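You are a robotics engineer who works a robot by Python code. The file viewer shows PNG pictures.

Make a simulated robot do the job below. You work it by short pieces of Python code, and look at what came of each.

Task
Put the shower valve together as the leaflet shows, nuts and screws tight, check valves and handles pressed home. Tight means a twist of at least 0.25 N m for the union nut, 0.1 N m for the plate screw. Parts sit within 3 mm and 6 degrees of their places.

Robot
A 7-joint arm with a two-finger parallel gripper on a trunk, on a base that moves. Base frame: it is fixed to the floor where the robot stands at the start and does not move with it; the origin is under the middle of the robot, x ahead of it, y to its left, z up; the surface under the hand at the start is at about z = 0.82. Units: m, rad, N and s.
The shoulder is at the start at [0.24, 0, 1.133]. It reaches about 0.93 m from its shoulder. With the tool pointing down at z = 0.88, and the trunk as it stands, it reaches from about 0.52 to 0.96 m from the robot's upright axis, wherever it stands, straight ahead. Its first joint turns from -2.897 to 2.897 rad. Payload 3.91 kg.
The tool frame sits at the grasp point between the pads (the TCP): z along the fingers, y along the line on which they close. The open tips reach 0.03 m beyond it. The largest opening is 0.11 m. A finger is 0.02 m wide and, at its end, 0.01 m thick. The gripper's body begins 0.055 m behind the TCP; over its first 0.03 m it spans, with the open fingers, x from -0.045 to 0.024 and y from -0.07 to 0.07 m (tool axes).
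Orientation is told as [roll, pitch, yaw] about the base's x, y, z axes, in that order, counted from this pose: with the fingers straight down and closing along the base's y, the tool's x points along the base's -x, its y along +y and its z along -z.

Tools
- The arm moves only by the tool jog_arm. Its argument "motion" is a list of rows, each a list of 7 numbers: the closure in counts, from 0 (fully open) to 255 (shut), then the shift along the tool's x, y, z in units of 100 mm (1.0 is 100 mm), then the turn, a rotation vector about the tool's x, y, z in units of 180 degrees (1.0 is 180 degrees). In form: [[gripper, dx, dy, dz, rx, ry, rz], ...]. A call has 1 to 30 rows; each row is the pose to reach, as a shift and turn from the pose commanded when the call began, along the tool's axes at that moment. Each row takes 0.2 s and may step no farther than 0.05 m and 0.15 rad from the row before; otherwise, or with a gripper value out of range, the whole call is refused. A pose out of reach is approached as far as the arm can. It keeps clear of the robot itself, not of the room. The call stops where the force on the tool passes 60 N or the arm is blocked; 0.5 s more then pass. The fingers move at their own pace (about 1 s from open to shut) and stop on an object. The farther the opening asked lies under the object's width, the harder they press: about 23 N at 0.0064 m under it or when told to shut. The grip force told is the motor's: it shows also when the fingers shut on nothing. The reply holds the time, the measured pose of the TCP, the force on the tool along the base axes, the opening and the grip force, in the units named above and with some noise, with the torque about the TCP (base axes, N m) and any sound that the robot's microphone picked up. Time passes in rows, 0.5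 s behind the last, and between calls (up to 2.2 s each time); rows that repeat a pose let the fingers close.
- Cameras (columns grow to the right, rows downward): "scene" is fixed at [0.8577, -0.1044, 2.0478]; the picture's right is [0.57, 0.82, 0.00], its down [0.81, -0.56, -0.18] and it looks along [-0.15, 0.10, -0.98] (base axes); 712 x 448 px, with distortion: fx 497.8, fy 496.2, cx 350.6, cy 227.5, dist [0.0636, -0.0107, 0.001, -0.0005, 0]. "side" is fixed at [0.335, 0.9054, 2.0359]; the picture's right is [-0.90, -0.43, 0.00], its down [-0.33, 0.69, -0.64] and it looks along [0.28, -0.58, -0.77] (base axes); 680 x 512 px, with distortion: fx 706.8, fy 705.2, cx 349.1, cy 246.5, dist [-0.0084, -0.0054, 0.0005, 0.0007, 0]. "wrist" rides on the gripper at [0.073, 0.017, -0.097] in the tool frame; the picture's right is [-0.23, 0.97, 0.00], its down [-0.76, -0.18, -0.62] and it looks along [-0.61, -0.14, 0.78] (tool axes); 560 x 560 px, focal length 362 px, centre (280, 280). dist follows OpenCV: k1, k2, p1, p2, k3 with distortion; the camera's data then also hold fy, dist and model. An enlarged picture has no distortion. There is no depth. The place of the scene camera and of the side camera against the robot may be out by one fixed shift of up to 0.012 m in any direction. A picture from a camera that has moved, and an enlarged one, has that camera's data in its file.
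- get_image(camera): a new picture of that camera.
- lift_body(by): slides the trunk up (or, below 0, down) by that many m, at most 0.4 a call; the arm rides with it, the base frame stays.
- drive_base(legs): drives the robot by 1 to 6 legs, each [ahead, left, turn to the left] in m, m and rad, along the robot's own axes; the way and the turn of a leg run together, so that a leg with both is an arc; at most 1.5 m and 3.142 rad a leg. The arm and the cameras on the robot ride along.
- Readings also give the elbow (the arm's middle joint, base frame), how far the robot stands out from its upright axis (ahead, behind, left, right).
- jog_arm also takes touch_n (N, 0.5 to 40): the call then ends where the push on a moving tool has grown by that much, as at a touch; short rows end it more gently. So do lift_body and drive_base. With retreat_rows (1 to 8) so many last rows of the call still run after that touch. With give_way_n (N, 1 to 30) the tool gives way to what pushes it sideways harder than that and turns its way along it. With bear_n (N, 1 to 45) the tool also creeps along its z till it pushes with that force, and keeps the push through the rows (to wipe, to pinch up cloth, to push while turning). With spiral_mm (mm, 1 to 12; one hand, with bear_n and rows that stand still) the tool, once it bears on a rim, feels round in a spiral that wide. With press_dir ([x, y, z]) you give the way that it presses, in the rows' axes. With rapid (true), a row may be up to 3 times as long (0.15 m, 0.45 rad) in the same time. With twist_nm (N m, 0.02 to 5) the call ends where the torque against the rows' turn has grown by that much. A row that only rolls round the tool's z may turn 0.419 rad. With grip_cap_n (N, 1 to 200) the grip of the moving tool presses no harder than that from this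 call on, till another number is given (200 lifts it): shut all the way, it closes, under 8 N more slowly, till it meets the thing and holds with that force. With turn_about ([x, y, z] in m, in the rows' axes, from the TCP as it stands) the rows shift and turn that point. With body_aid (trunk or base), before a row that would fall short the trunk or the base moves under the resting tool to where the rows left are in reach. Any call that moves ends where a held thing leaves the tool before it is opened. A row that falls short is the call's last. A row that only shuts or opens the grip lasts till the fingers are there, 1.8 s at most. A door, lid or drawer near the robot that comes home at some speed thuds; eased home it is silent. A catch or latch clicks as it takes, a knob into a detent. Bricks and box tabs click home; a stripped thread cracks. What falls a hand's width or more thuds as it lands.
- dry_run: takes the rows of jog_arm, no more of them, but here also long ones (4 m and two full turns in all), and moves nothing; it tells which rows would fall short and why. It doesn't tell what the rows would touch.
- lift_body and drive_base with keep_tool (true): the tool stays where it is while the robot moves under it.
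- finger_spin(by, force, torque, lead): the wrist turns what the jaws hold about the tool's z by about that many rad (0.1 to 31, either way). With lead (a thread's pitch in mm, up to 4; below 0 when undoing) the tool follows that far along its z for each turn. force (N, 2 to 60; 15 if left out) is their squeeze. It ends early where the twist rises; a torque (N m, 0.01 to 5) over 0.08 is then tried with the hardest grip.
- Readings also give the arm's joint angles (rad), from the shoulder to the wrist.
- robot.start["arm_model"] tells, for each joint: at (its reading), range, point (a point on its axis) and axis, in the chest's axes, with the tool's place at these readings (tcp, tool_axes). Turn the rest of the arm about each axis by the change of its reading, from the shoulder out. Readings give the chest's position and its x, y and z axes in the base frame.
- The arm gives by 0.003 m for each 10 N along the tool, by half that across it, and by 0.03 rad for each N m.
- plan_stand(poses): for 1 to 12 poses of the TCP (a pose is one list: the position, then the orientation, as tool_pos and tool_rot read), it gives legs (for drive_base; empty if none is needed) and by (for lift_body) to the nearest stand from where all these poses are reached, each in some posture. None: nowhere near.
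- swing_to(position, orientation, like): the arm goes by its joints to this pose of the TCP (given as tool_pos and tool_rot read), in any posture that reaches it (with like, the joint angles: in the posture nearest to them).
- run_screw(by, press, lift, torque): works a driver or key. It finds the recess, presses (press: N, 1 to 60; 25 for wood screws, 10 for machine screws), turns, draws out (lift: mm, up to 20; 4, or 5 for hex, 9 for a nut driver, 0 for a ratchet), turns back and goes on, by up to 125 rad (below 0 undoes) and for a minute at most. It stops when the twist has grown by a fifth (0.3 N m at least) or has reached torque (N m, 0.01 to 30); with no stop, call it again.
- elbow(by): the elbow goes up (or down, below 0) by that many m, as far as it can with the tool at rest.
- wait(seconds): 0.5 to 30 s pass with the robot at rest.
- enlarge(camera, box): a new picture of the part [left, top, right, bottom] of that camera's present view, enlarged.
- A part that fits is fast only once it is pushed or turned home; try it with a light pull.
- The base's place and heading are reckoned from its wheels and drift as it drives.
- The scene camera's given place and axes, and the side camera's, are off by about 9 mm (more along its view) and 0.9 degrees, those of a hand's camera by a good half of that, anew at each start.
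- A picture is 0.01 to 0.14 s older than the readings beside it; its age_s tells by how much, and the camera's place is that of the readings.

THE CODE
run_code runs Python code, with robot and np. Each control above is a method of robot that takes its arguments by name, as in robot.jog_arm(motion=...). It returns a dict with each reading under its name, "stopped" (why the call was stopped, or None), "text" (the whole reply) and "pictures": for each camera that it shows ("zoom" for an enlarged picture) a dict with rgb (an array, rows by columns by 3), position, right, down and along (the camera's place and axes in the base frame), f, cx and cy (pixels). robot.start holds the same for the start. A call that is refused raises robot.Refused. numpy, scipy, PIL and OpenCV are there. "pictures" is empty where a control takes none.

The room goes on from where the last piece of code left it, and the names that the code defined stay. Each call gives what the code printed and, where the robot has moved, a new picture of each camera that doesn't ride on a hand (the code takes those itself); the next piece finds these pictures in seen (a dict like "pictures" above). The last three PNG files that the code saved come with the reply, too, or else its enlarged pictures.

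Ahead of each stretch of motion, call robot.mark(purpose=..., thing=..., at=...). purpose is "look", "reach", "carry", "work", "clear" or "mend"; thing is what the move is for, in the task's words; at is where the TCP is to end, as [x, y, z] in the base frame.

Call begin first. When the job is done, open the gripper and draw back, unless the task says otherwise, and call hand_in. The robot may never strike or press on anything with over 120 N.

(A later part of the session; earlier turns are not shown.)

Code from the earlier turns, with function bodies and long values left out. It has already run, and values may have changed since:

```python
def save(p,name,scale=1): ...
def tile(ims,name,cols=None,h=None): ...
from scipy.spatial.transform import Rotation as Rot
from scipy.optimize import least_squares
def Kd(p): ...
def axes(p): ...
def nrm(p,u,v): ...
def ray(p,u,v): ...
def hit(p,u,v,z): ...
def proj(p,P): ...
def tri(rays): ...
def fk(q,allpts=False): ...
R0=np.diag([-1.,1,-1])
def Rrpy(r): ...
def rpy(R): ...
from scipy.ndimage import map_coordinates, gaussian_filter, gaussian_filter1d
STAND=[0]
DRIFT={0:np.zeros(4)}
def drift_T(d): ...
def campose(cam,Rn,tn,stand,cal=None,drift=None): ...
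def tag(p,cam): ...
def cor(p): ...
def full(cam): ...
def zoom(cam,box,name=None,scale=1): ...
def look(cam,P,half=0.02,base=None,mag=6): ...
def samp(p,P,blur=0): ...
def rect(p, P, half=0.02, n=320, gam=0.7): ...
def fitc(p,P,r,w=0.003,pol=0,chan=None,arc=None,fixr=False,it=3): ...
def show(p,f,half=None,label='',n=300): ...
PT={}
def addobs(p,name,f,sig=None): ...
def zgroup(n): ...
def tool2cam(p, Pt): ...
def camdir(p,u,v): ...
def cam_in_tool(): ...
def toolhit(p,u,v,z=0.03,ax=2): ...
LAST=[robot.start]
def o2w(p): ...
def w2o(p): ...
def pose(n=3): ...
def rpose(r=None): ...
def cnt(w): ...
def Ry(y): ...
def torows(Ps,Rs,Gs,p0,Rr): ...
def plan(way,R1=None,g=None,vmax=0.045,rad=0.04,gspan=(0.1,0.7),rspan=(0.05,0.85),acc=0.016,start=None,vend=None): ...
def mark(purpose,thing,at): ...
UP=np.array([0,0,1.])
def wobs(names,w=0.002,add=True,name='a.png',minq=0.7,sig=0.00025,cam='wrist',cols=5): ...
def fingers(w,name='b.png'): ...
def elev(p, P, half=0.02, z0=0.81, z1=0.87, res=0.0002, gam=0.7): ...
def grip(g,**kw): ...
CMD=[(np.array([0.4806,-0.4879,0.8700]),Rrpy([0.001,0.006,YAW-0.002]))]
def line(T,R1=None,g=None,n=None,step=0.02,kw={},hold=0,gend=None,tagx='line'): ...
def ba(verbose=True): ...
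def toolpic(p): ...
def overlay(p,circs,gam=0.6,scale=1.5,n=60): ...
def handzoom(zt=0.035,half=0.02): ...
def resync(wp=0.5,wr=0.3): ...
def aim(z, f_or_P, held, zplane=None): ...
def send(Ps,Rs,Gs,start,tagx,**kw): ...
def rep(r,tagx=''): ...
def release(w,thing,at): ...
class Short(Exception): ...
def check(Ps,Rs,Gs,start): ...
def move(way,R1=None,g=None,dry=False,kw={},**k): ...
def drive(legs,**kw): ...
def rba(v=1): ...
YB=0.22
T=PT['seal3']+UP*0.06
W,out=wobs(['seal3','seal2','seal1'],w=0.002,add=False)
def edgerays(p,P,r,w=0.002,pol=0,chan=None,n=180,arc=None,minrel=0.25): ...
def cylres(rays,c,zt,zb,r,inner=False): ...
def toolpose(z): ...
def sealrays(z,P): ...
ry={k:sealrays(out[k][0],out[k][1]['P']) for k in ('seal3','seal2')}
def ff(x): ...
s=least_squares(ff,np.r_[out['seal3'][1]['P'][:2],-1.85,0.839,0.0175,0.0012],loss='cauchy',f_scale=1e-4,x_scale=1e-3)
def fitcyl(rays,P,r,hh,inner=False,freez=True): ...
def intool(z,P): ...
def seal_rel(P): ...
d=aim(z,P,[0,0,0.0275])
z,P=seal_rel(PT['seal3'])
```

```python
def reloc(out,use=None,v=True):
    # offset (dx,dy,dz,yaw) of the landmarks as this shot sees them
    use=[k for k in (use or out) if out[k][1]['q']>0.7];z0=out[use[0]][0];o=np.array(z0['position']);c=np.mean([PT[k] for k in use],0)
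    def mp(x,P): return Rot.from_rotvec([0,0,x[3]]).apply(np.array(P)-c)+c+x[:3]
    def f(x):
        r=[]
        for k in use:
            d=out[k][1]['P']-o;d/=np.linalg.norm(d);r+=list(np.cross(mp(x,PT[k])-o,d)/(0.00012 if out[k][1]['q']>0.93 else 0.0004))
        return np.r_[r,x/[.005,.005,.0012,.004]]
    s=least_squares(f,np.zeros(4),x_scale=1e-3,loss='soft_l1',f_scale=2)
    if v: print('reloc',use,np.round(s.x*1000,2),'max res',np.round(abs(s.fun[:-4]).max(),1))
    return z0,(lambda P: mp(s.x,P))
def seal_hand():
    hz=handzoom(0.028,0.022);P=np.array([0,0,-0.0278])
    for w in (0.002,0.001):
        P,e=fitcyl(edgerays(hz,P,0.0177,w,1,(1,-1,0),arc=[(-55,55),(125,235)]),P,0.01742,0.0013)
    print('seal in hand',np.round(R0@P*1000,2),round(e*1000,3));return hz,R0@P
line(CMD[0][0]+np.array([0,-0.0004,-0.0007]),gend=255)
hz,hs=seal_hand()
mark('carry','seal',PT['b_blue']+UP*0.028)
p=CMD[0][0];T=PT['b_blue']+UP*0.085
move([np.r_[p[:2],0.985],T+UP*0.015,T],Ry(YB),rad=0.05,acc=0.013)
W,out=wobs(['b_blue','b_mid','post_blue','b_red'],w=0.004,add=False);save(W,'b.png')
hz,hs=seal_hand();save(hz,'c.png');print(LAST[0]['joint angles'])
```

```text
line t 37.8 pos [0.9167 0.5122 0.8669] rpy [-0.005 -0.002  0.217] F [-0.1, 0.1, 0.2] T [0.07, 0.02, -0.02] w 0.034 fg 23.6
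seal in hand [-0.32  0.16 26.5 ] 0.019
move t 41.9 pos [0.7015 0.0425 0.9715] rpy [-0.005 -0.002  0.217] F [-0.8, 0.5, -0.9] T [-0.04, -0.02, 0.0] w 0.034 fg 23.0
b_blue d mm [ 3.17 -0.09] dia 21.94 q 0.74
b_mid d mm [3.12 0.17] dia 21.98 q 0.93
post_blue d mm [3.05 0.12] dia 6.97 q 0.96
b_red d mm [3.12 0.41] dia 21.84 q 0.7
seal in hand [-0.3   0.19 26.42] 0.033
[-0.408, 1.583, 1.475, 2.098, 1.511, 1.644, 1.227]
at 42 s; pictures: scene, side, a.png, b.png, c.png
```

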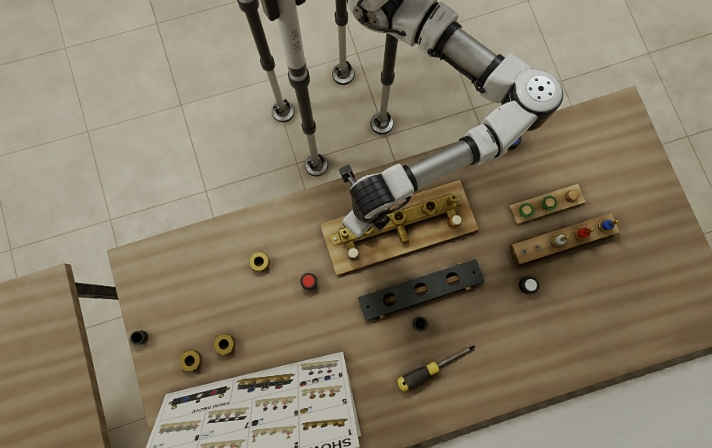

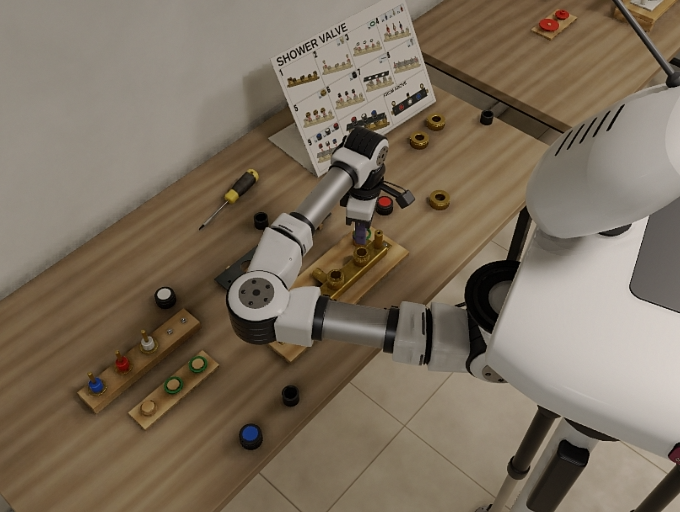

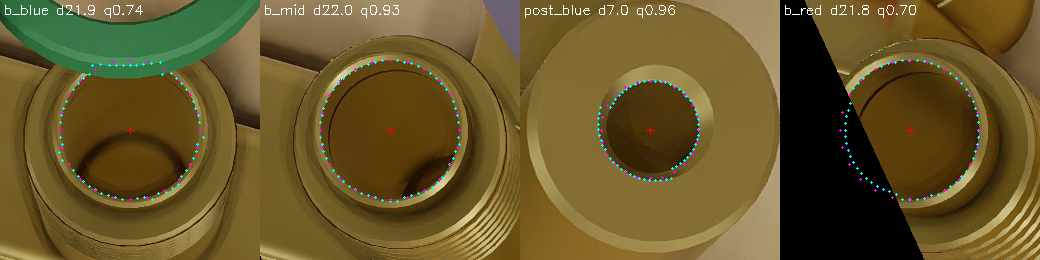

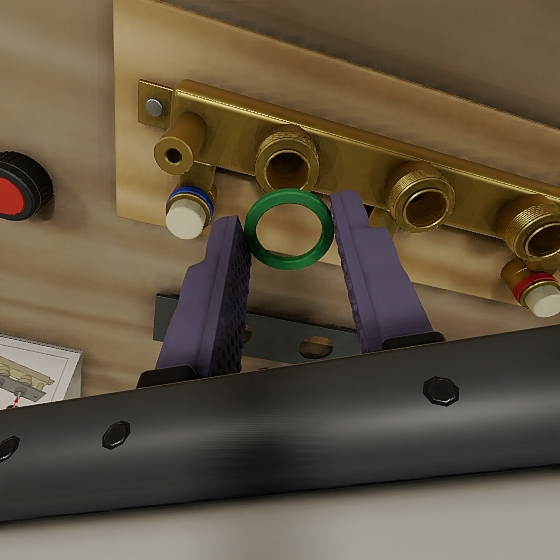

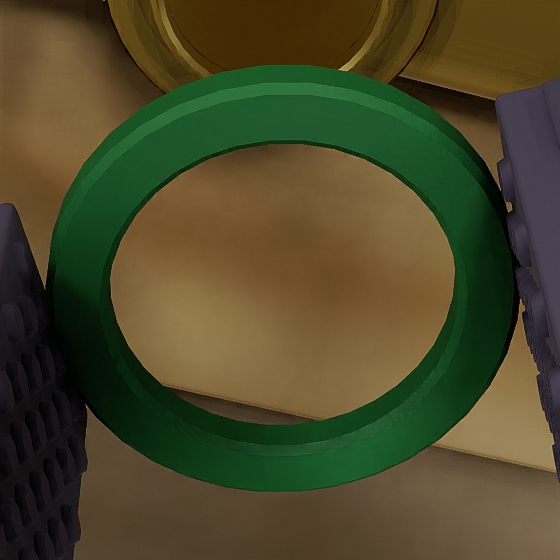

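```python
z0,mp=reloc(out)
for k,s in (('b_blue',0.0003),('b_mid',0.0002),('post_blue',0.0003),('b_red',0.0004)): addobs(out[k][0],k,out[k][1],s)
d=aim(z0,mp(PT['b_blue']),hs+[0,0,0.002]);print(d)
rba(1)
line(CMD[0][0]+d+UP*0.003,step=0.014)
hz=handzoom(0.028,0.022)
def bore_rel(name,r=0.01095,arc=None,w=0.002):
    z=look('wrist',PT[name],0.022,full('wrist'));P=PT[name].copy()
    f=fitc(z,P,r,w=w,pol=1,arc=arc);print(name,'in tool',np.round(intool(z,f['P'])*1000,2),f['r']*2000,f['q']);return z,f
z,f=bore_rel('b_blue',w=0.0025);tile([hz,show(z,f,0.022,n=560)],'a.png')
```

```text
reloc ['b_blue', 'b_mid', 'post_blue'] [ 3.05  0.13  0.09 -0.34] max res 0.5
[ 0.0013  0.0004 -0.0583]
scene [ -6.9   0.1 -13.   -6.2  -3.3   2.6] sd [2.  1.3 0.8 1.6 2.4 0.9] rms mm 0.13
side [-3.7  6.  -1.6  8.7 -1.3 10.9] sd [1.2 1.  0.9 1.5 1.8 1.4] rms mm 0.13
wrist [-3.2  0.   7.1 -3.6  1.1  3.3] sd [2.2 1.7 1.2 0.3 0.3 0.4] rms mm 0.17
drift 1 [ 0.5  4.3 -0.2 -3.4] [0.6 0.6 0.5 1.8]
big [] shot dev [1.  0.8 0.8 0.6 0.7 0.7]
line t 43.1 pos [0.701  0.0437 0.9151] rpy [-0.005 -0.002  0.214] F [0.6, -0.4, -0.3] T [0.0, -0.01, 0.02] w 0.034 fg 22.8
b_blue in tool [ 0.36  0.21 29.64] 20.74185004807224 0.7916666666666666
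at 43 s; pictures: scene, side, a.png
```

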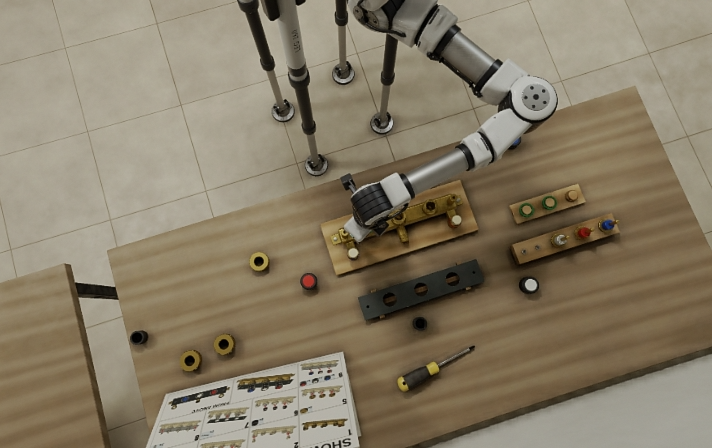

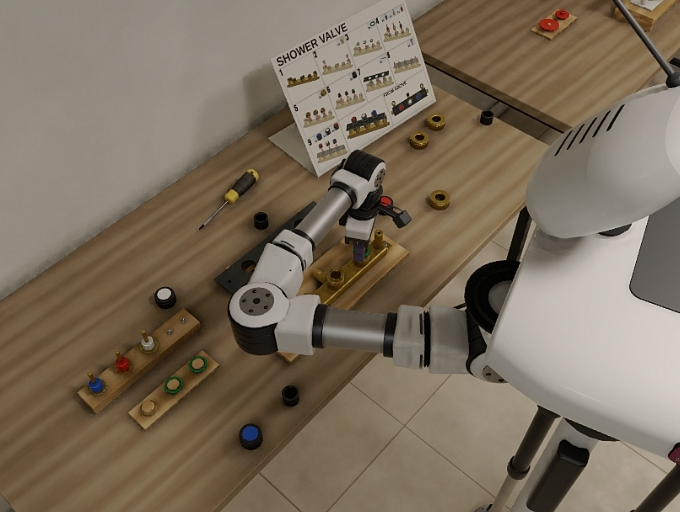

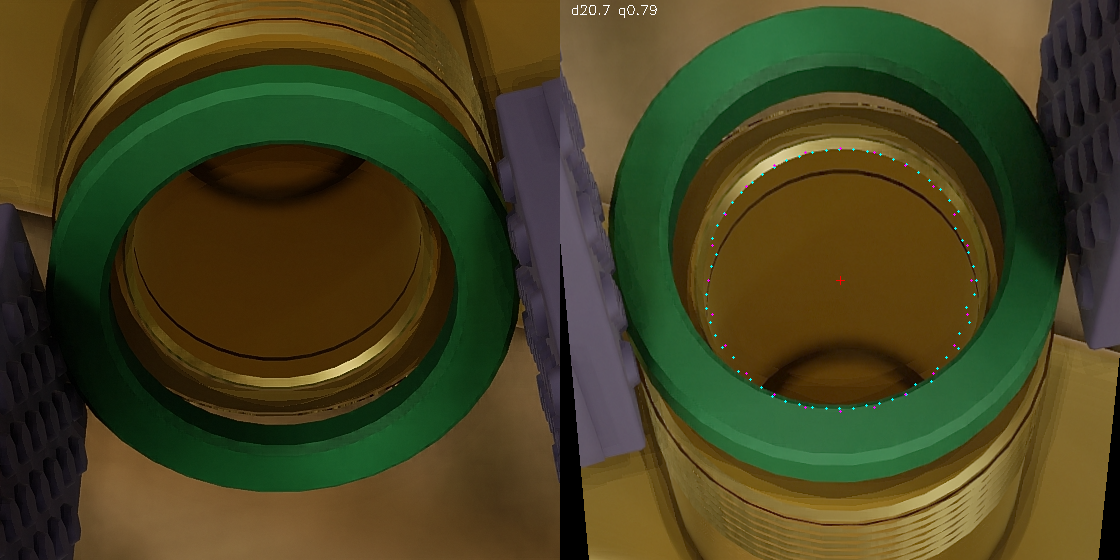

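```python
def circ_tool(hz,Pt,r,arc,w=0.0012,pol=1,freez=False,chan=None):
    P=R0@np.array(Pt,float)
    for ww in (w,w*0.5):
        P,e=fitcyl(edgerays(hz,P,r,ww,pol,chan,arc=arc),P,r,0.0,freez=freez)
    return R0@P,e
b,e=circ_tool(hz,[0.0003,0.0002,0.0314],0.01095,[(-85,60)],freez=True);print(b*1000,e*1000)
b,e=circ_tool(hz,[0.0003,0.0002,0.0314],0.01095,[(-85,60)]);print(b*1000,e*1000)
save(overlay(hz,[(R0@b,0.01095),(R0@(b+[0,0,0.0035]),0.0172),(R0@(hs+[0,0,.0013]),0.013),(R0@(hs-[0,0,.0013]),0.013)]),'a.png')
```

```text
[ 0.6767  0.1357 30.1737] 0.012619857981642502
[-0.1298  0.0546 31.4   ] 0.025569339770870753
at 43 s; pictures: a.png
```

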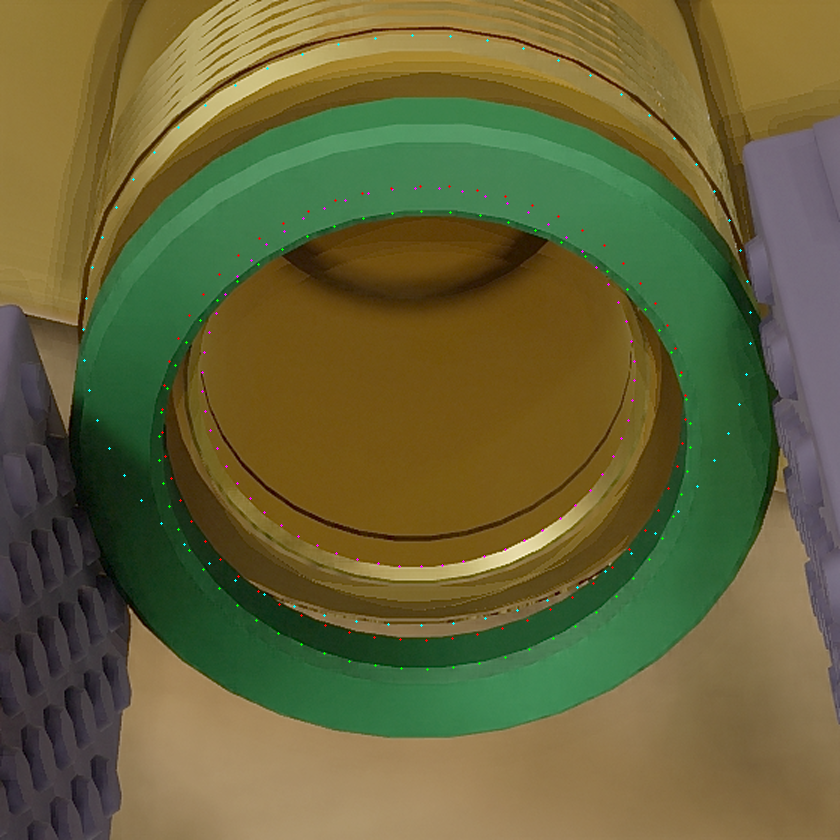

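```python
p,R=CMD[0]
r=line(p+R@np.array([0.0004,0,0])-UP*0.010,step=0.002,kw=dict(touch_n=3))
hz=handzoom(0.028,0.022);save(hz,'a.png');seal_hand()
```

```text
line t 44.6 pos [0.7015 0.0424 0.9107] rpy [-0.005 -0.002  0.214] F [-0.3, -0.2, 0.6] T [0.02, -0.01, 0.0] w 0.034 fg 23.1
    ["stopped in row 5: the force on the tool changed by as much as was asked; the commanded pose now lies on the row's line, as far along as the tool got"]
seal in hand [-0.25  0.21 26.36] 0.021
at 45 s; pictures: scene, side, a.png
```

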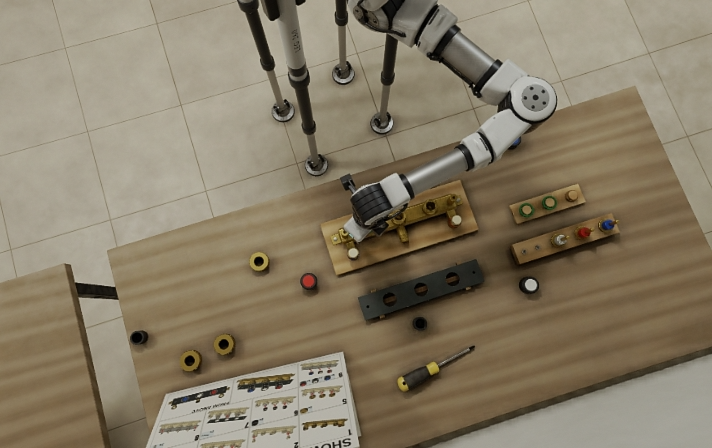

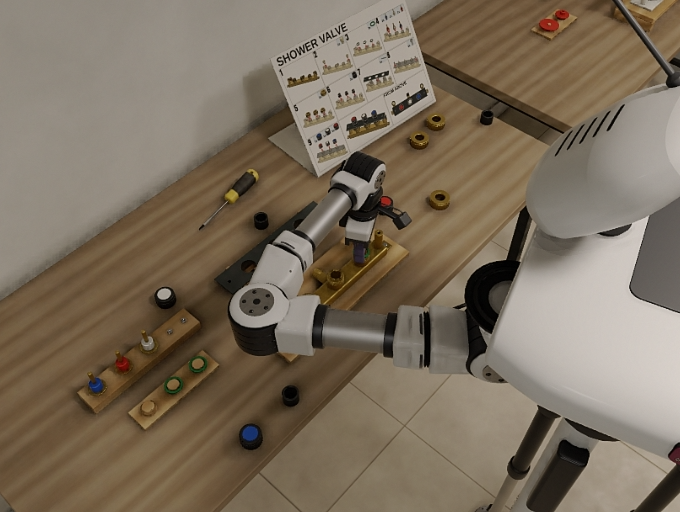

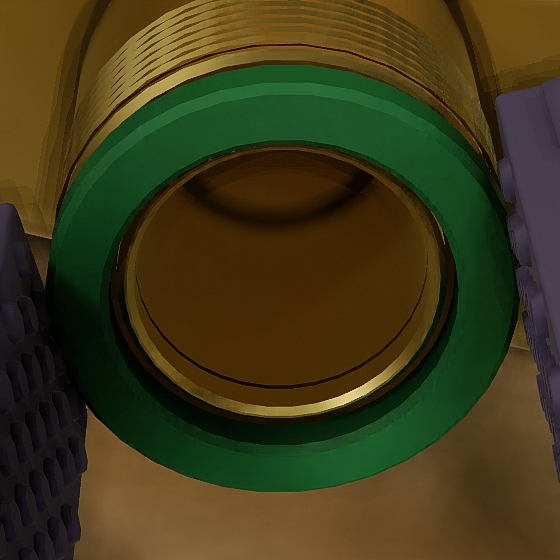

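```python
def leave(thing,w):
    mark('clear',thing,CMD[0][0]+UP*0.03);grip(cnt(w))
def hop(T,ztravel,R1=None,g=None,**k):
    p=CMD[0][0];T=np.array(T);way=[np.r_[p[:2],ztravel],np.r_[T[:2],ztravel],T]
    if abs(T[2]-ztravel)<0.002: way=way[:2]
    k.setdefault('rad',0.05);k.setdefault('acc',0.014)
    return move(way,R1,g,**k)
def seal_pick(name):
    mark('reach','seal',PT[name]+UP*0.028)
    hop(PT[name]+UP*0.06,0.98,Ry(YB))
    z,P=seal_rel(PT[name]);d=aim(z,P,[0,0,0.0272])
    line(CMD[0][0]+d,step=0.011)
    z,P=seal_rel(PT[name]);return z,P
leave('seal',0.046)
z,P=seal_pick('seal2')
tile([z,look('side',PT['b_blue'],0.02),look('scene',PT['b_blue'],0.02)],'a.png')
```

```text
grip t 45.3 pos [0.7015 0.0424 0.9106] rpy [-0.005 -0.002  0.214] F [-0.2, -0.5, -0.2] T [0.01, -0.01, -0.02] w 0.0458 fg 0.0
    ['mean force: [0.16, -0.15, -0.06]']
move t 49.2 pos [0.8984 0.4538 0.8988] rpy [-0.001 -0.002  0.222] F [0.0, 0.2, 0.5] T [0.0, -0.03, 0.02] w 0.0458 fg 0.1
seal in tool mm [-0.07  0.11 60.36] res 0.021
line t 50.5 pos [0.8979 0.4541 0.8666] rpy [-0.001 -0.002  0.222] F [0.5, 0.3, -0.8] T [-0.02, -0.03, 0.01] w 0.0458 fg 0.0
seal in tool mm [-0.05  0.01 27.24] res 0.02
at 51 s; pictures: scene, side
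```

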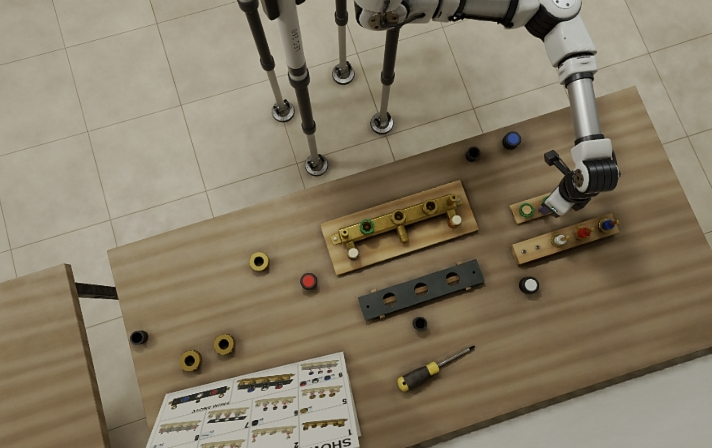

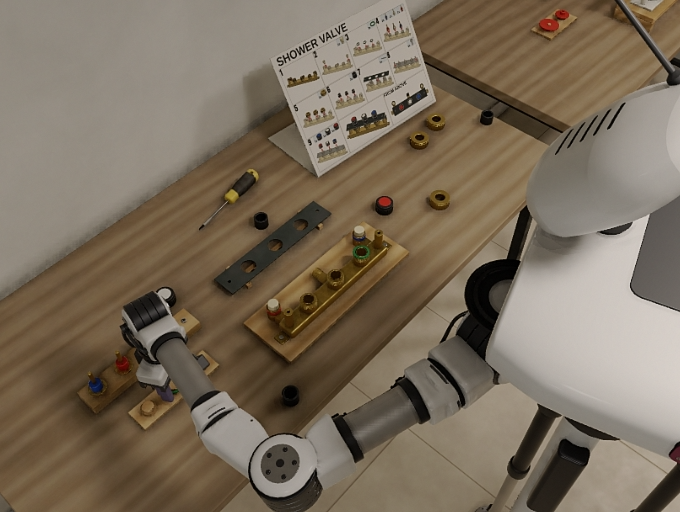

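```python
tile([look('side',PT['b_blue'],0.02),look('scene',PT['b_blue'],0.02)],'c.png',h=400)
grip(255)
hz,hs=seal_hand()
mark('carry','seal',PT['b_mid']+UP*0.028)
hop(PT['b_mid']+UP*0.085,0.985,Ry(YB))
W,out=wobs(['b_mid','b_red','b_blue','post_blue','post_red'],w=0.002,add=False)
hz,hs=seal_hand()
z0,mp=reloc(out)
```

```text
grip t 51.6 pos [0.898  0.4539 0.8662] rpy [-0.001 -0.004  0.222] F [-0.3, 0.4, -0.3] T [0.05, -0.01, 0.03] w 0.0341 fg 23.0
    ['mean force: [0.07, 0.24, 0.15]']
seal in hand [-0.04  0.14 26.22] 0.031
move t 54.9 pos [0.7236 0.1192 0.9704] rpy [ 0.    -0.004  0.222] F [0.3, 0.8, -0.6] T [0.03, 0.02, -0.02] w 0.0341 fg 23.3
b_mid d mm [0.12 0.04] dia 21.81 q 0.93
b_red d mm [ 0.21 -0.06] dia 21.84 q 0.9
b_blue d mm [0.11 0.18] dia 21.83 q 0.95
post_red d mm [0.48 0.06] dia 6.5 q 1.0
seal in hand [-0.01  0.17 26.15] 0.033
reloc ['b_mid', 'b_red', 'b_blue', 'post_red'] [ 0.26  0.08 -0.02 -1.73] max res 0.6
at 55 s; pictures: scene, side, c.png, a.png
```

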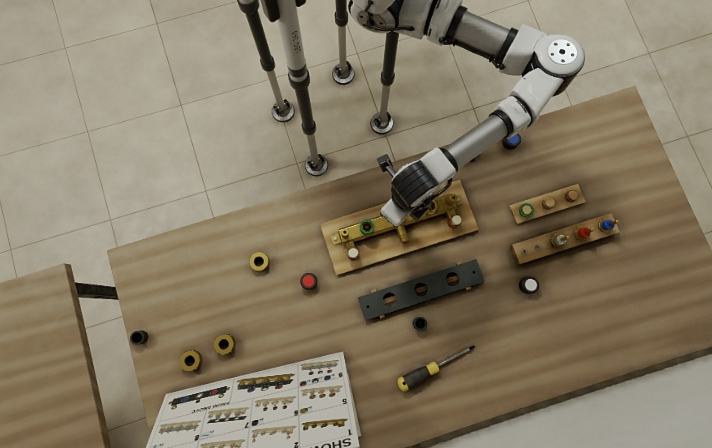

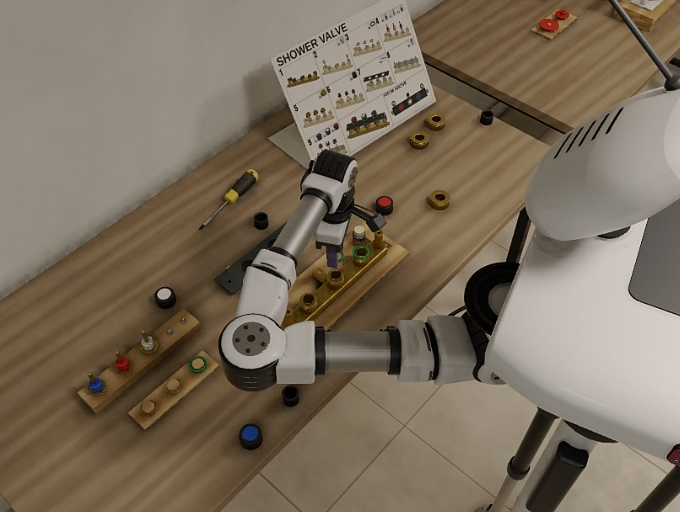

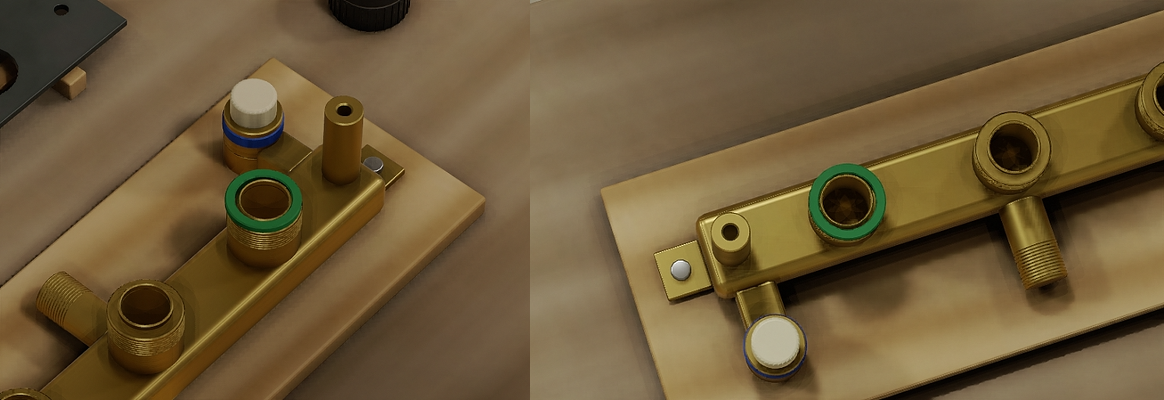

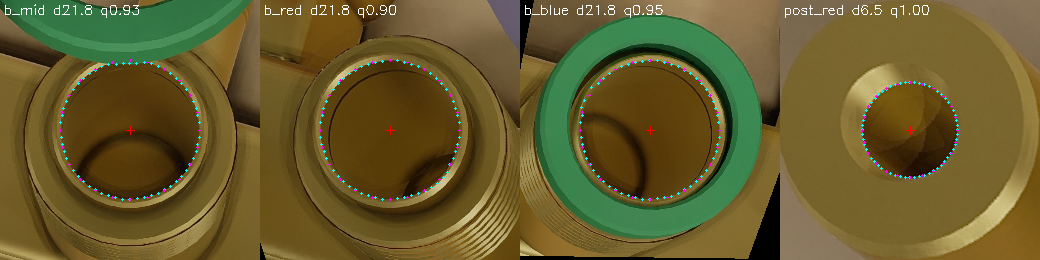

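```python
def seal_place(name):
    d=aim(z0,mp(PT[name]),hs+[0,0,0.002]);print(d)
    line(CMD[0][0]+d+UP*0.003,step=0.014)
    hz=handzoom(0.028,0.022);b,e=circ_tool(hz,[0,0.0002,0.031],0.01095,[(-85,60)],w=0.0016);print('bore',b*1000,e*1000)
    p,R=CMD[0];off=np.r_[(b-hs)[:2],0]
    if np.linalg.norm(off)>0.0016: save(hz,'a.png');raise Short('check')
    r=line(p+R@off-UP*0.010,step=0.002,kw=dict(touch_n=3))
    hz=handzoom(0.028,0.022);save(hz,'a.png');b,e=circ_tool(hz,[0,0.0002,0.0263],0.01095,[(-85,60)]);print('bore',b*1000,e*1000)
for k in ('b_mid','b_red','b_blue','post_red'): addobs(out[k][0],k,out[k][1],0.0002)
seal_place('b_mid')
```

```text
[-0.0011  0.0004 -0.0574]
line t 56.1 pos [0.723  0.1195 0.9168] rpy [-0.001 -0.002  0.224] F [0.5, 0.2, 0.0] T [0.01, 0.03, 0.01] w 0.0341 fg 23.0
bore [ 0.3121  0.7939 31.    ] 0.017372525963062907
line t 57.8 pos [0.7223 0.1211 0.9118] rpy [-0.001 -0.004  0.222] F [0.5, 0.3, 0.8] T [-0.04, 0.0, -0.01] w 0.0341 fg 23.1
    ["stopped in row 6: the force on the tool changed by as much as was asked; the commanded pose now lies on the row's line, as far along as the tool got"]
bore [ 0.3439 -0.5909 26.3   ] 0.013306023844019028
at 58 s; pictures: scene, side, a.png
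```

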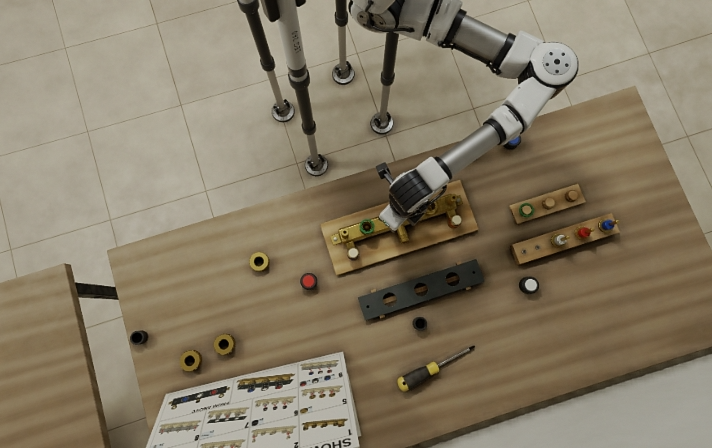

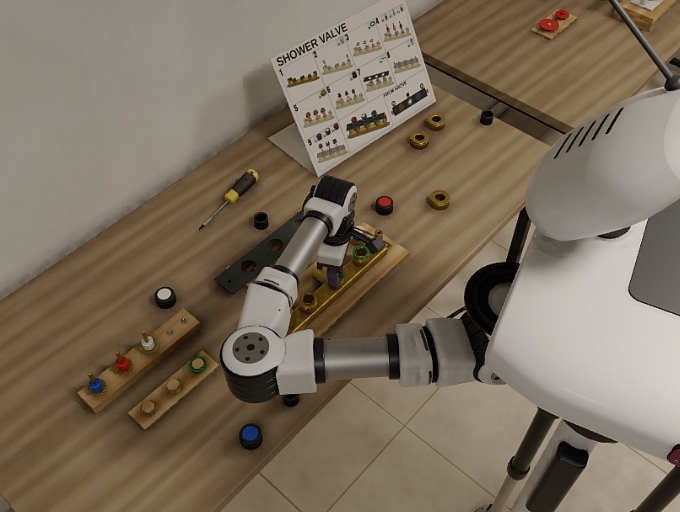

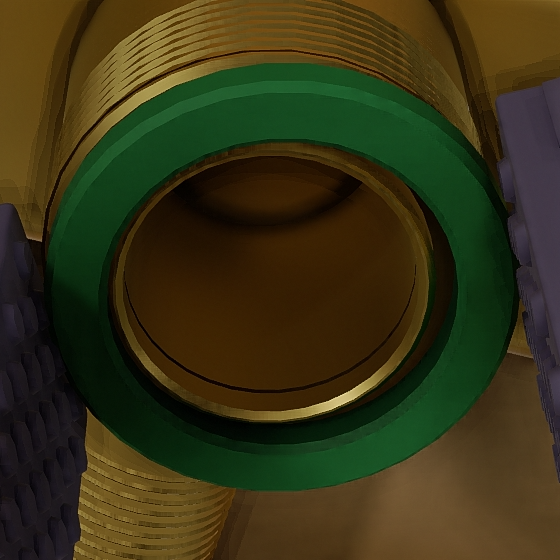

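```python
leave('seal',0.046)
z,P=seal_pick('seal1')
t=intool(z,P)
if np.linalg.norm(t[:2])<0.0015 and 0.0258<t[2]<0.0286:
    grip(255)
    hz,hs=seal_hand()
    mark('carry','seal',PT['b_red']+UP*0.028)
    hop(PT['b_red']+UP*0.085,0.985,Ry(YB))
    W,out=wobs(['b_red','b_mid','post_red','b_blue'],w=0.002,add=False)
    hz,hs=seal_hand()
    z0,mp=reloc(out)
```

```text
grip t 58.5 pos [0.7219 0.1198 0.9113] rpy [-0.001 -0.004  0.222] F [-0.3, -0.3, -0.6] T [-0.01, 0.0, -0.02] w 0.0457 fg 0.0
    ['mean force: [0.03, 0.06, -0.19]']
move t 61.8 pos [0.8827 0.3971 0.8991] rpy [-0.003 -0.002  0.222] F [-0.1, -1.1, 0.3] T [0.0, 0.0, 0.02] w 0.0457 fg 0.0
seal in tool mm [ 0.28  0.06 60.14] res 0.021
line t 62.8 pos [0.8827 0.3959 0.8665] rpy [-0.003 -0.002  0.222] F [-0.4, 0.5, 0.7] T [-0.03, 0.01, 0.0] w 0.0457 fg 0.1
seal in tool mm [ 0.01  0.44 27.11] res 0.02
grip t 63.7 pos [0.8826 0.3959 0.8665] rpy [-0.003 -0.002  0.222] F [-0.2, 1.0, 0.1] T [0.01, 0.01, 0.0] w 0.0341 fg 22.6
    ['mean force: [0.05, 0.19, -0.31]']
seal in hand [ 0.05  0.19 26.41] 0.042
move t 66.5 pos [0.7463 0.1954 0.9711] rpy [-0.003 -0.002  0.222] F [0.8, -0.1, -0.2] T [0.0, 0.02, -0.03] w 0.0341 fg 23.2
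b_red d mm [-0.78  0.71] dia 21.9 q 0.92
b_mid d mm [-1.02  0.66] dia 21.94 q 0.94
post_red d mm [-0.52  0.79] dia 6.55 q 1.0
seal in hand [ 0.07  0.25 26.41] 0.032
reloc ['b_red', 'b_mid', 'post_red'] [-0.9   0.73  0.32 -2.89] max res 0.2
at 67 s; pictures: scene, side, a.png
```

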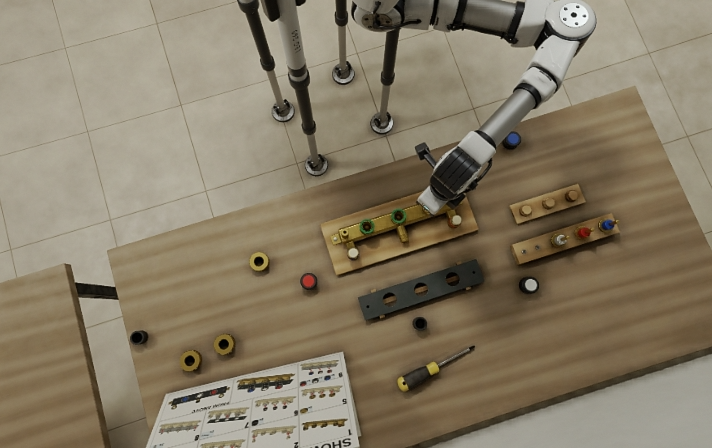

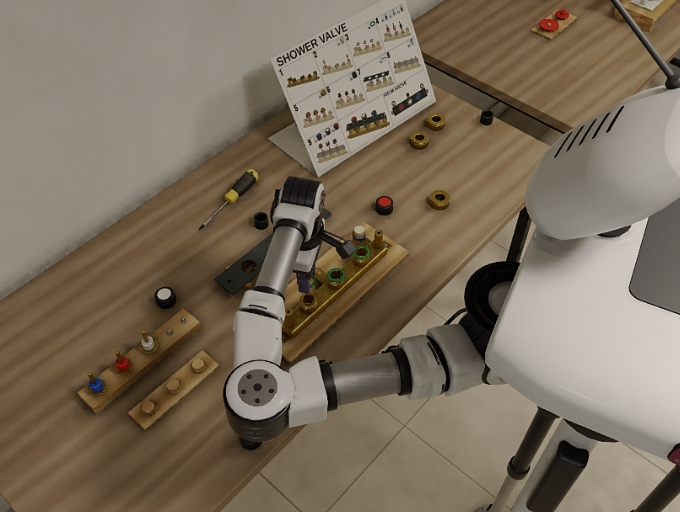

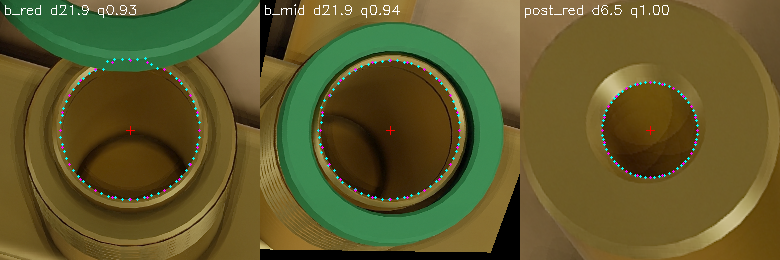

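```python
for k in ('b_mid','b_red','post_red'): addobs(out[k][0],k,out[k][1],0.0002)
def seal_place(name):
    d=aim(z0,mp(PT[name]),hs+[0,0,0.002]);print(d)
    line(CMD[0][0]+d+UP*0.003,step=0.014)
    hz=handzoom(0.028,0.022);b,e=circ_tool(hz,[0,0.0002,0.031],0.01095,[(-85,60)],w=0.0016);print('bore',b*1000,e*1000)
    p,R=CMD[0];off=np.r_[(b-hs)[:2],0]
    if np.linalg.norm(off)>0.0016: save(hz,'a.png');raise Short('check')
    r=line(p+0.6*R@off-UP*0.010,step=0.002,kw=dict(touch_n=3))
    hz=handzoom(0.028,0.022);save(hz,'a.png');b,e=circ_tool(hz,[0,0.0002,0.0263],0.01095,[(-85,60)]);print('bore',b*1000,e*1000)
seal_place('b_red')
```

```text
[-0.0005  0.0005 -0.0561]
line t 67.7 pos [0.745  0.1973 0.9171] rpy [-0.003 -0.002  0.222] F [0.2, -0.3, -0.2] T [0.02, -0.03, 0.03] w 0.0341 fg 22.4
bore [ 0.7769  0.2875 31.    ] 0.02463809314475797
line t 69.4 pos [0.7451 0.1966 0.9128] rpy [-0.003 -0.002  0.222] F [-0.3, 0.7, -0.5] T [0.0, -0.02, 0.02] w 0.0341 fg 22.5
    ["stopped in row 6: the force on the tool changed by as much as was asked; the commanded pose now lies on the row's line, as far along as the tool got"]
bore [-0.1402  0.158  26.3   ] 0.012915043293296527
at 69 s; pictures: scene, side, a.png
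```

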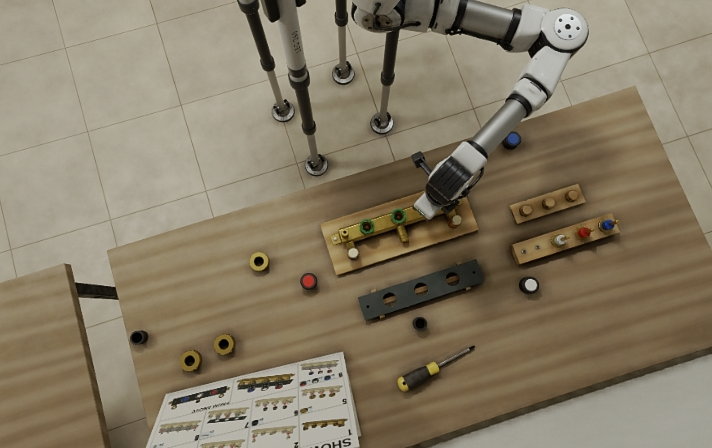

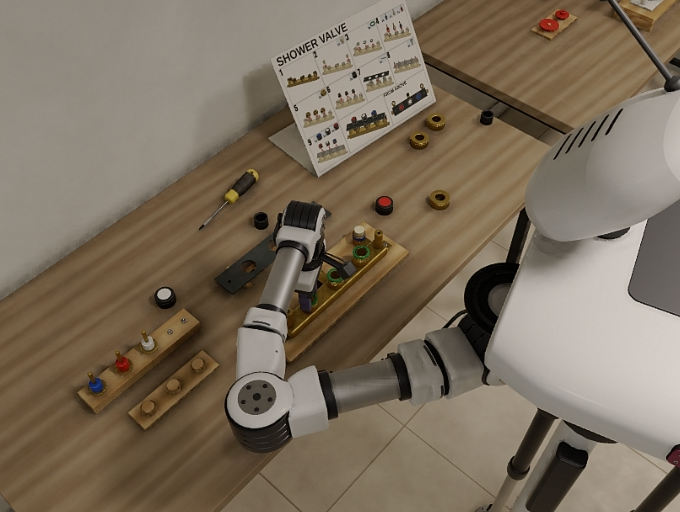

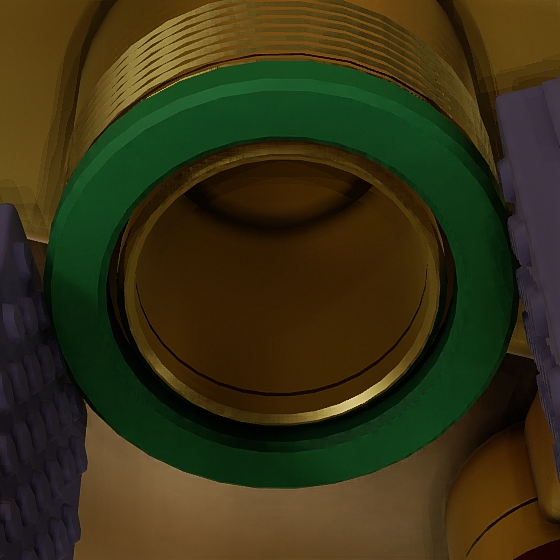

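```python
rba(0)
leave('seal',0.046)
YB=0.3
for c in 'wrb': PT['top_'+c][2]=0.8693
mark('reach','blue cartridge',PT['top_b']+UP*0.015)
hop(PT['top_b']+UP*0.085,0.985,Ry(YB),cnt(0.042))
print(LAST[0]['joint angles'])
W=full('wrist');save(W,'b.png')
z=look('wrist',PT['top_b'],0.03,W);P=PT['top_b']
save(overlay(z,[(P,0.011),(P-UP*0.018,0.011),(P-UP*0.018,0.017),(P-UP*0.022,0.017),(P+UP*0.035,0.004)]),'a.png')
tile([look('side',PT['b_mid'],0.1),look('scene',PT['b_mid'],0.1)],'c.png',h=450)
```

```text
grip t 70.1 pos [0.7453 0.1964 0.9127] rpy [-0.003 -0.002  0.222] F [-0.9, -0.2, 0.4] T [0.0, -0.05, 0.02] w 0.0463 fg 0.1
    ['mean force: [-0.09, 0.1, 0.14]']
move t 73.8 pos [1.0174 0.5236 0.9525] rpy [-0.005 -0.     0.298] F [-0.3, 0.3, 0.4] T [0.01, 0.0, 0.02] w 0.0422 fg 0.1
[-0.74, 1.578, 1.517, 0.794, 1.6, 1.613, 2.786]
at 74 s; pictures: scene, side, b.png, a.png, c.png
```

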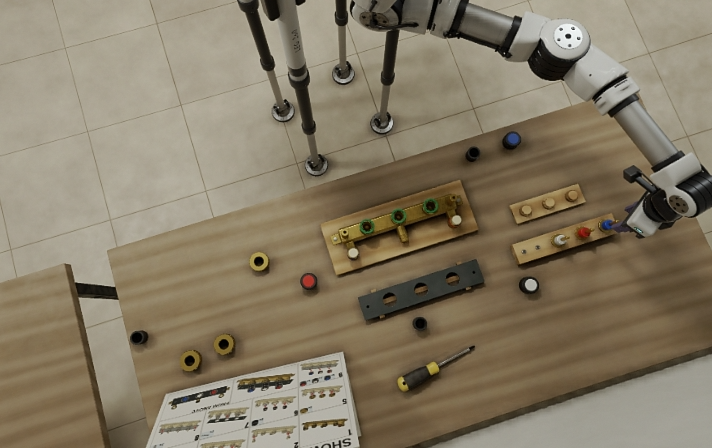

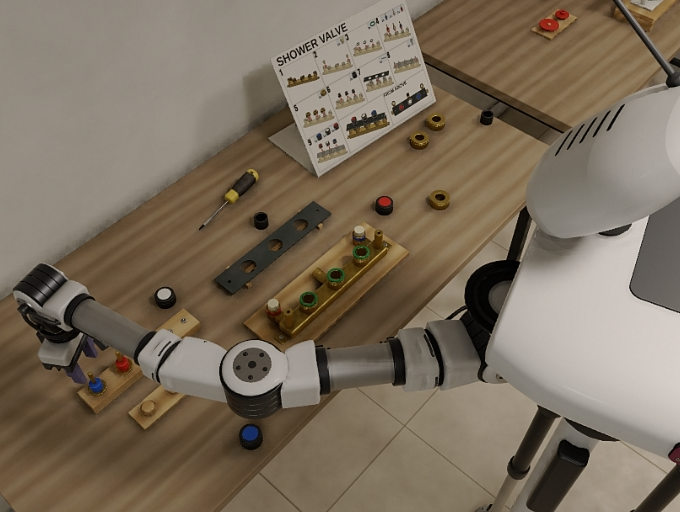

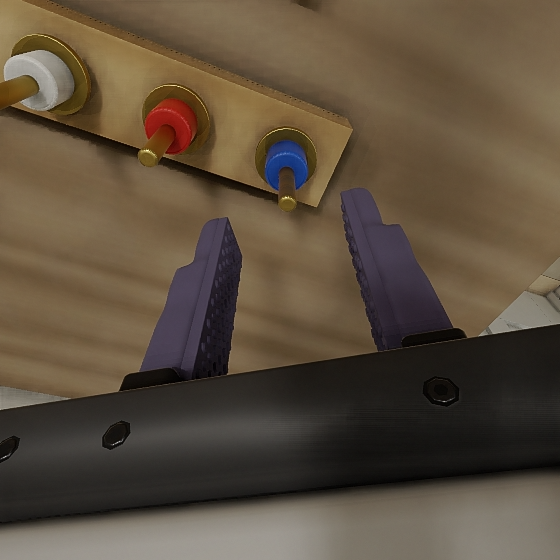

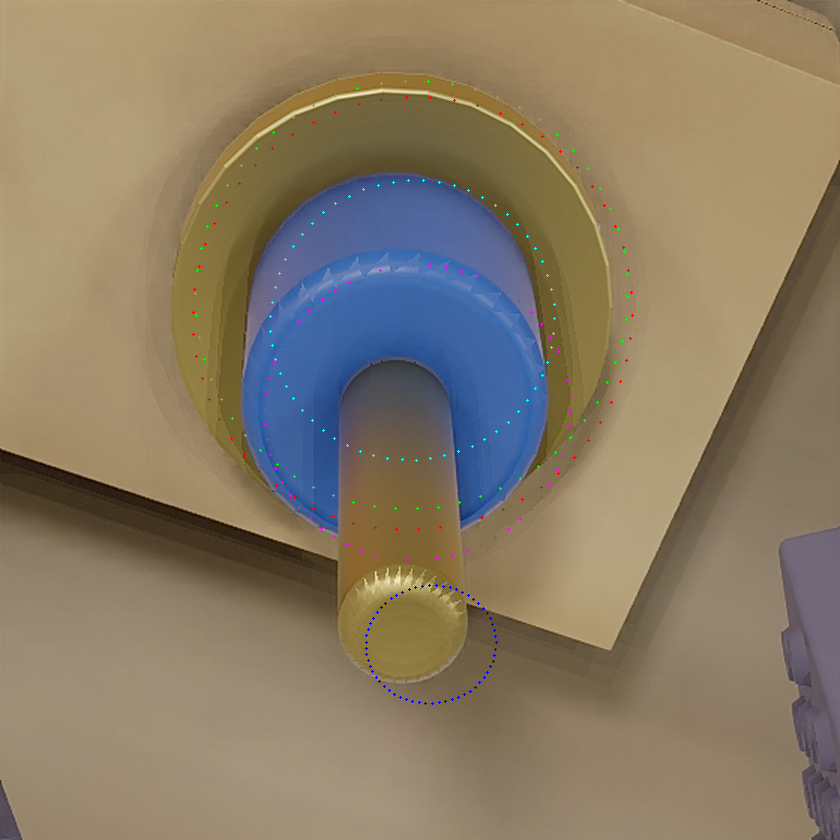

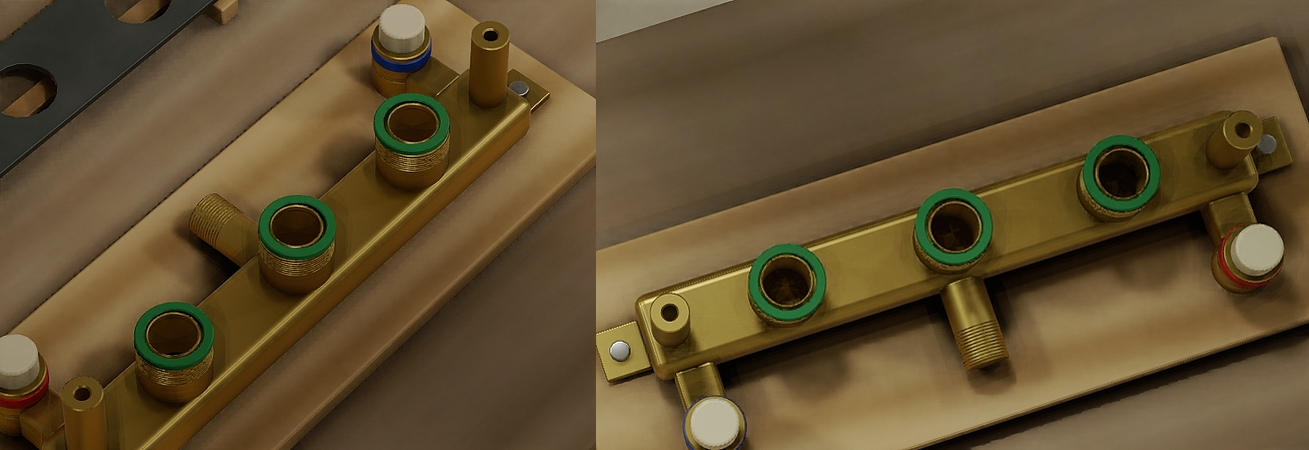

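```python
def viewang(z,P):
    d=np.array(P)-z['position'];return np.degrees(np.arctan2(d[1],d[0]))
def cart_rel(P,W=None,r=0.017,freez=False):
    z=look('wrist',P,0.03,W or full('wrist'));a=viewang(z,P);F=np.array(P)-UP*0.0202
    for w in (0.0035,0.0012):
        rays=edgerays(z,F,r+0.0002,w,0,(0.4,0.6,-1),arc=[(a+60,a+300)]);F,e=fitcyl(rays,F,r,0.0018,freez=freez)
    print('cartridge top in tool',np.round(intool(z,F+UP*0.0202)*1000,2),'res',round(e*1000,3));return z,F+UP*0.0202,rays
z,Pb,rb=cart_rel(PT['top_b'],W);z2,Pr,rr=cart_rel(PT['top_r'],W)
def ff(x):
    c2=x[:2]+0.06*np.array([np.cos(x[2]),np.sin(x[2])]);return np.r_[cylres(rb,x,x[3]+x[5],x[3]-x[5],x[4]),cylres(rr,c2,x[3]+x[5],x[3]-x[5],x[4])]
s=least_squares(ff,np.r_[Pb[:2],-1.85,0.849,0.017,0.0018],loss='cauchy',f_scale=1e-4,x_scale=1e-3);print(s.x*1000,np.median(abs(s.fun))*1000)
P=Pb;save(overlay(z,[(P,0.011),(P-UP*0.018,0.011),(P-UP*0.0184,0.017),(P-UP*0.022,0.017),(P+UP*0.035,0.004)]),'a.png')
```

```text
cartridge top in tool [-1.54 -0.1  84.  ] res 0.075
cartridge top in tool [ 31.88 -51.19  84.03] res 0.089
[ 1017.1641   521.9747 -1852.9012   851.9407    16.8671     0.7031] 0.06100465031677084
at 74 s; pictures: a.png
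```

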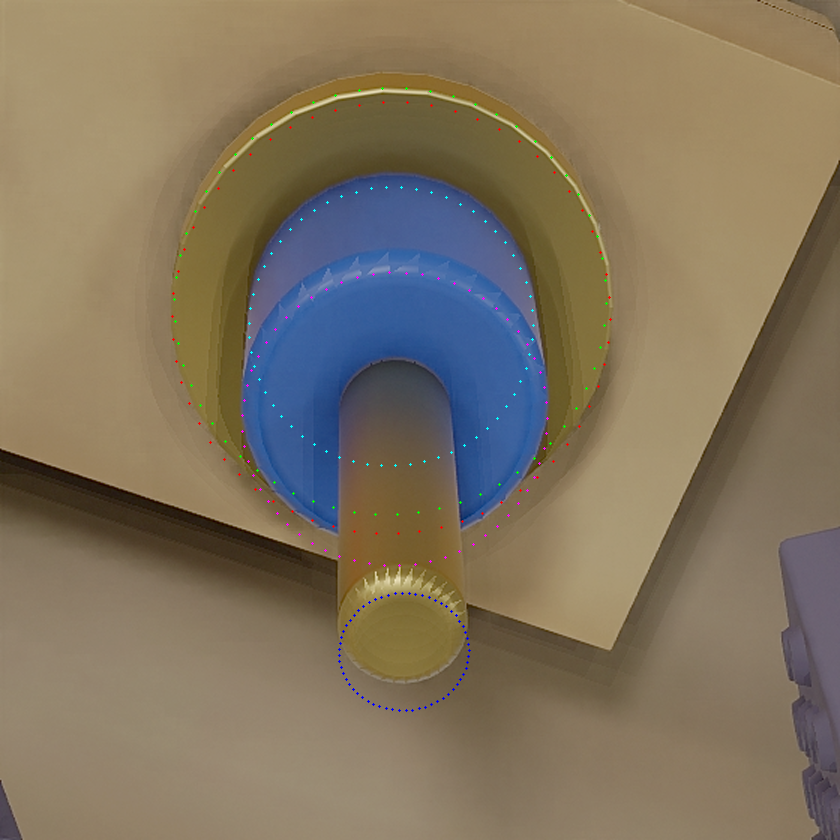

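```python
def edgerays(p,P,r,w=0.002,pol=0,chan=None,n=180,arc=None,minrel=0.25):
    P=np.array(P,float);th=np.linspace(0,2*np.pi,n,endpoint=False)
    if arc is not None: th=np.radians(np.concatenate([np.arange(a,b,2.) for a,b in arc]))
    D=np.stack([np.cos(th),np.sin(th),0*th],-1);s=np.linspace(-w,w,101)
    G=P+D[:,None,:]*(r+s)[None,:,None];o=samp(p,G,blur=0.6)
    q=proj(p,G[:,[0,-1]].reshape(-1,3)).reshape(len(th),2,2);H,Wd=p['rgb'].shape[:2];ok=((q>2)&(q<[Wd-3,H-3])).all((1,2))
    if chan is None: o=np.sqrt(o)
    elif isinstance(chan,str): o=(o+5)/(o.sum(-1,keepdims=True)+15)
    else: o=(o@np.array(chan,float))[...,None]/(o.sum(-1,keepdims=True)+30)
    pix=np.linalg.norm(P-p['position'])/p['f']
    g=gaussian_filter1d(o,max(1,0.8*pix/(s[1]-s[0])),axis=1,order=1,mode='nearest');g=np.linalg.norm(g,axis=-1) if pol==0 else np.maximum(pol*g.mean(-1),0)
    i=np.clip(g.argmax(1),1,len(s)-2);a=np.arange(len(th));den=g[a,i-1]-2*g[a,i]+g[a,i+1];off=np.clip(0.5*(g[a,i-1]-g[a,i+1])/np.where(abs(den)<1e-12,-1e-12,den),-1,1)
    E=P+D*(r+s[i]+off*(s[1]-s[0]))[:,None]
    if ok.any(): ok&=g[a,i]>minrel*np.median(g[a,i][ok])
    d=E[ok]-p['position'];return np.array(p['position']),d/-d[:,2:3]
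def join(*R): return R[0][0],np.vstack([r[1] for r in R])
def silfit(z,top,r,h,ws=(0.003,0.001),chan='c',pol=0,far=((20,85),),near=((95,180),),freez=False):
    # upright cylinder with top centre 'top', radius r, height h: fit its outline; arcs are degrees from the view direction, both sides
    P=np.array(top,float)-UP*h/2
    for w in ws:
        a=viewang(z,P);mk=lambda A:[(a+x,a+y) for x,y in A]+[(a-y,a-x) for x,y in A];R=[]
        if far: R.append(edgerays(z,P+UP*h/2,r,w,pol,chan,arc=mk(far)))
        if near: R.append(edgerays(z,P-UP*h/2,r,w,pol,chan,arc=mk(near)))
        rays=join(*R);P,e=fitcyl(rays,P,r,h/2,freez=freez)
    return P+UP*h/2,e,rays
def cart_rel(P,W=None):
    z=look('wrist',P,0.03,W or full('wrist'));Q,e,rays=silfit(z,P-UP*0.0008,0.0109,0.017,far=((30,85),));Q=Q+UP*0.0008
    print('cartridge top in tool',np.round(intool(z,Q)*1000,2),'res',round(e*1000,3));return z,Q
def cartover(z,P): return overlay(z,[(P-UP*0.0008,0.011),(P-UP*0.018,0.011),(P-UP*0.0184,0.017),(P-UP*0.022,0.017),(P+UP*0.0345,0.004)],scale=1.2)
z,P=cart_rel(PT['top_b'],W);save(cartover(z,P),'a.png')
```

```text
cartridge top in tool [-0.3   0.19 84.  ] res 0.09
at 74 s; pictures: a.png
```

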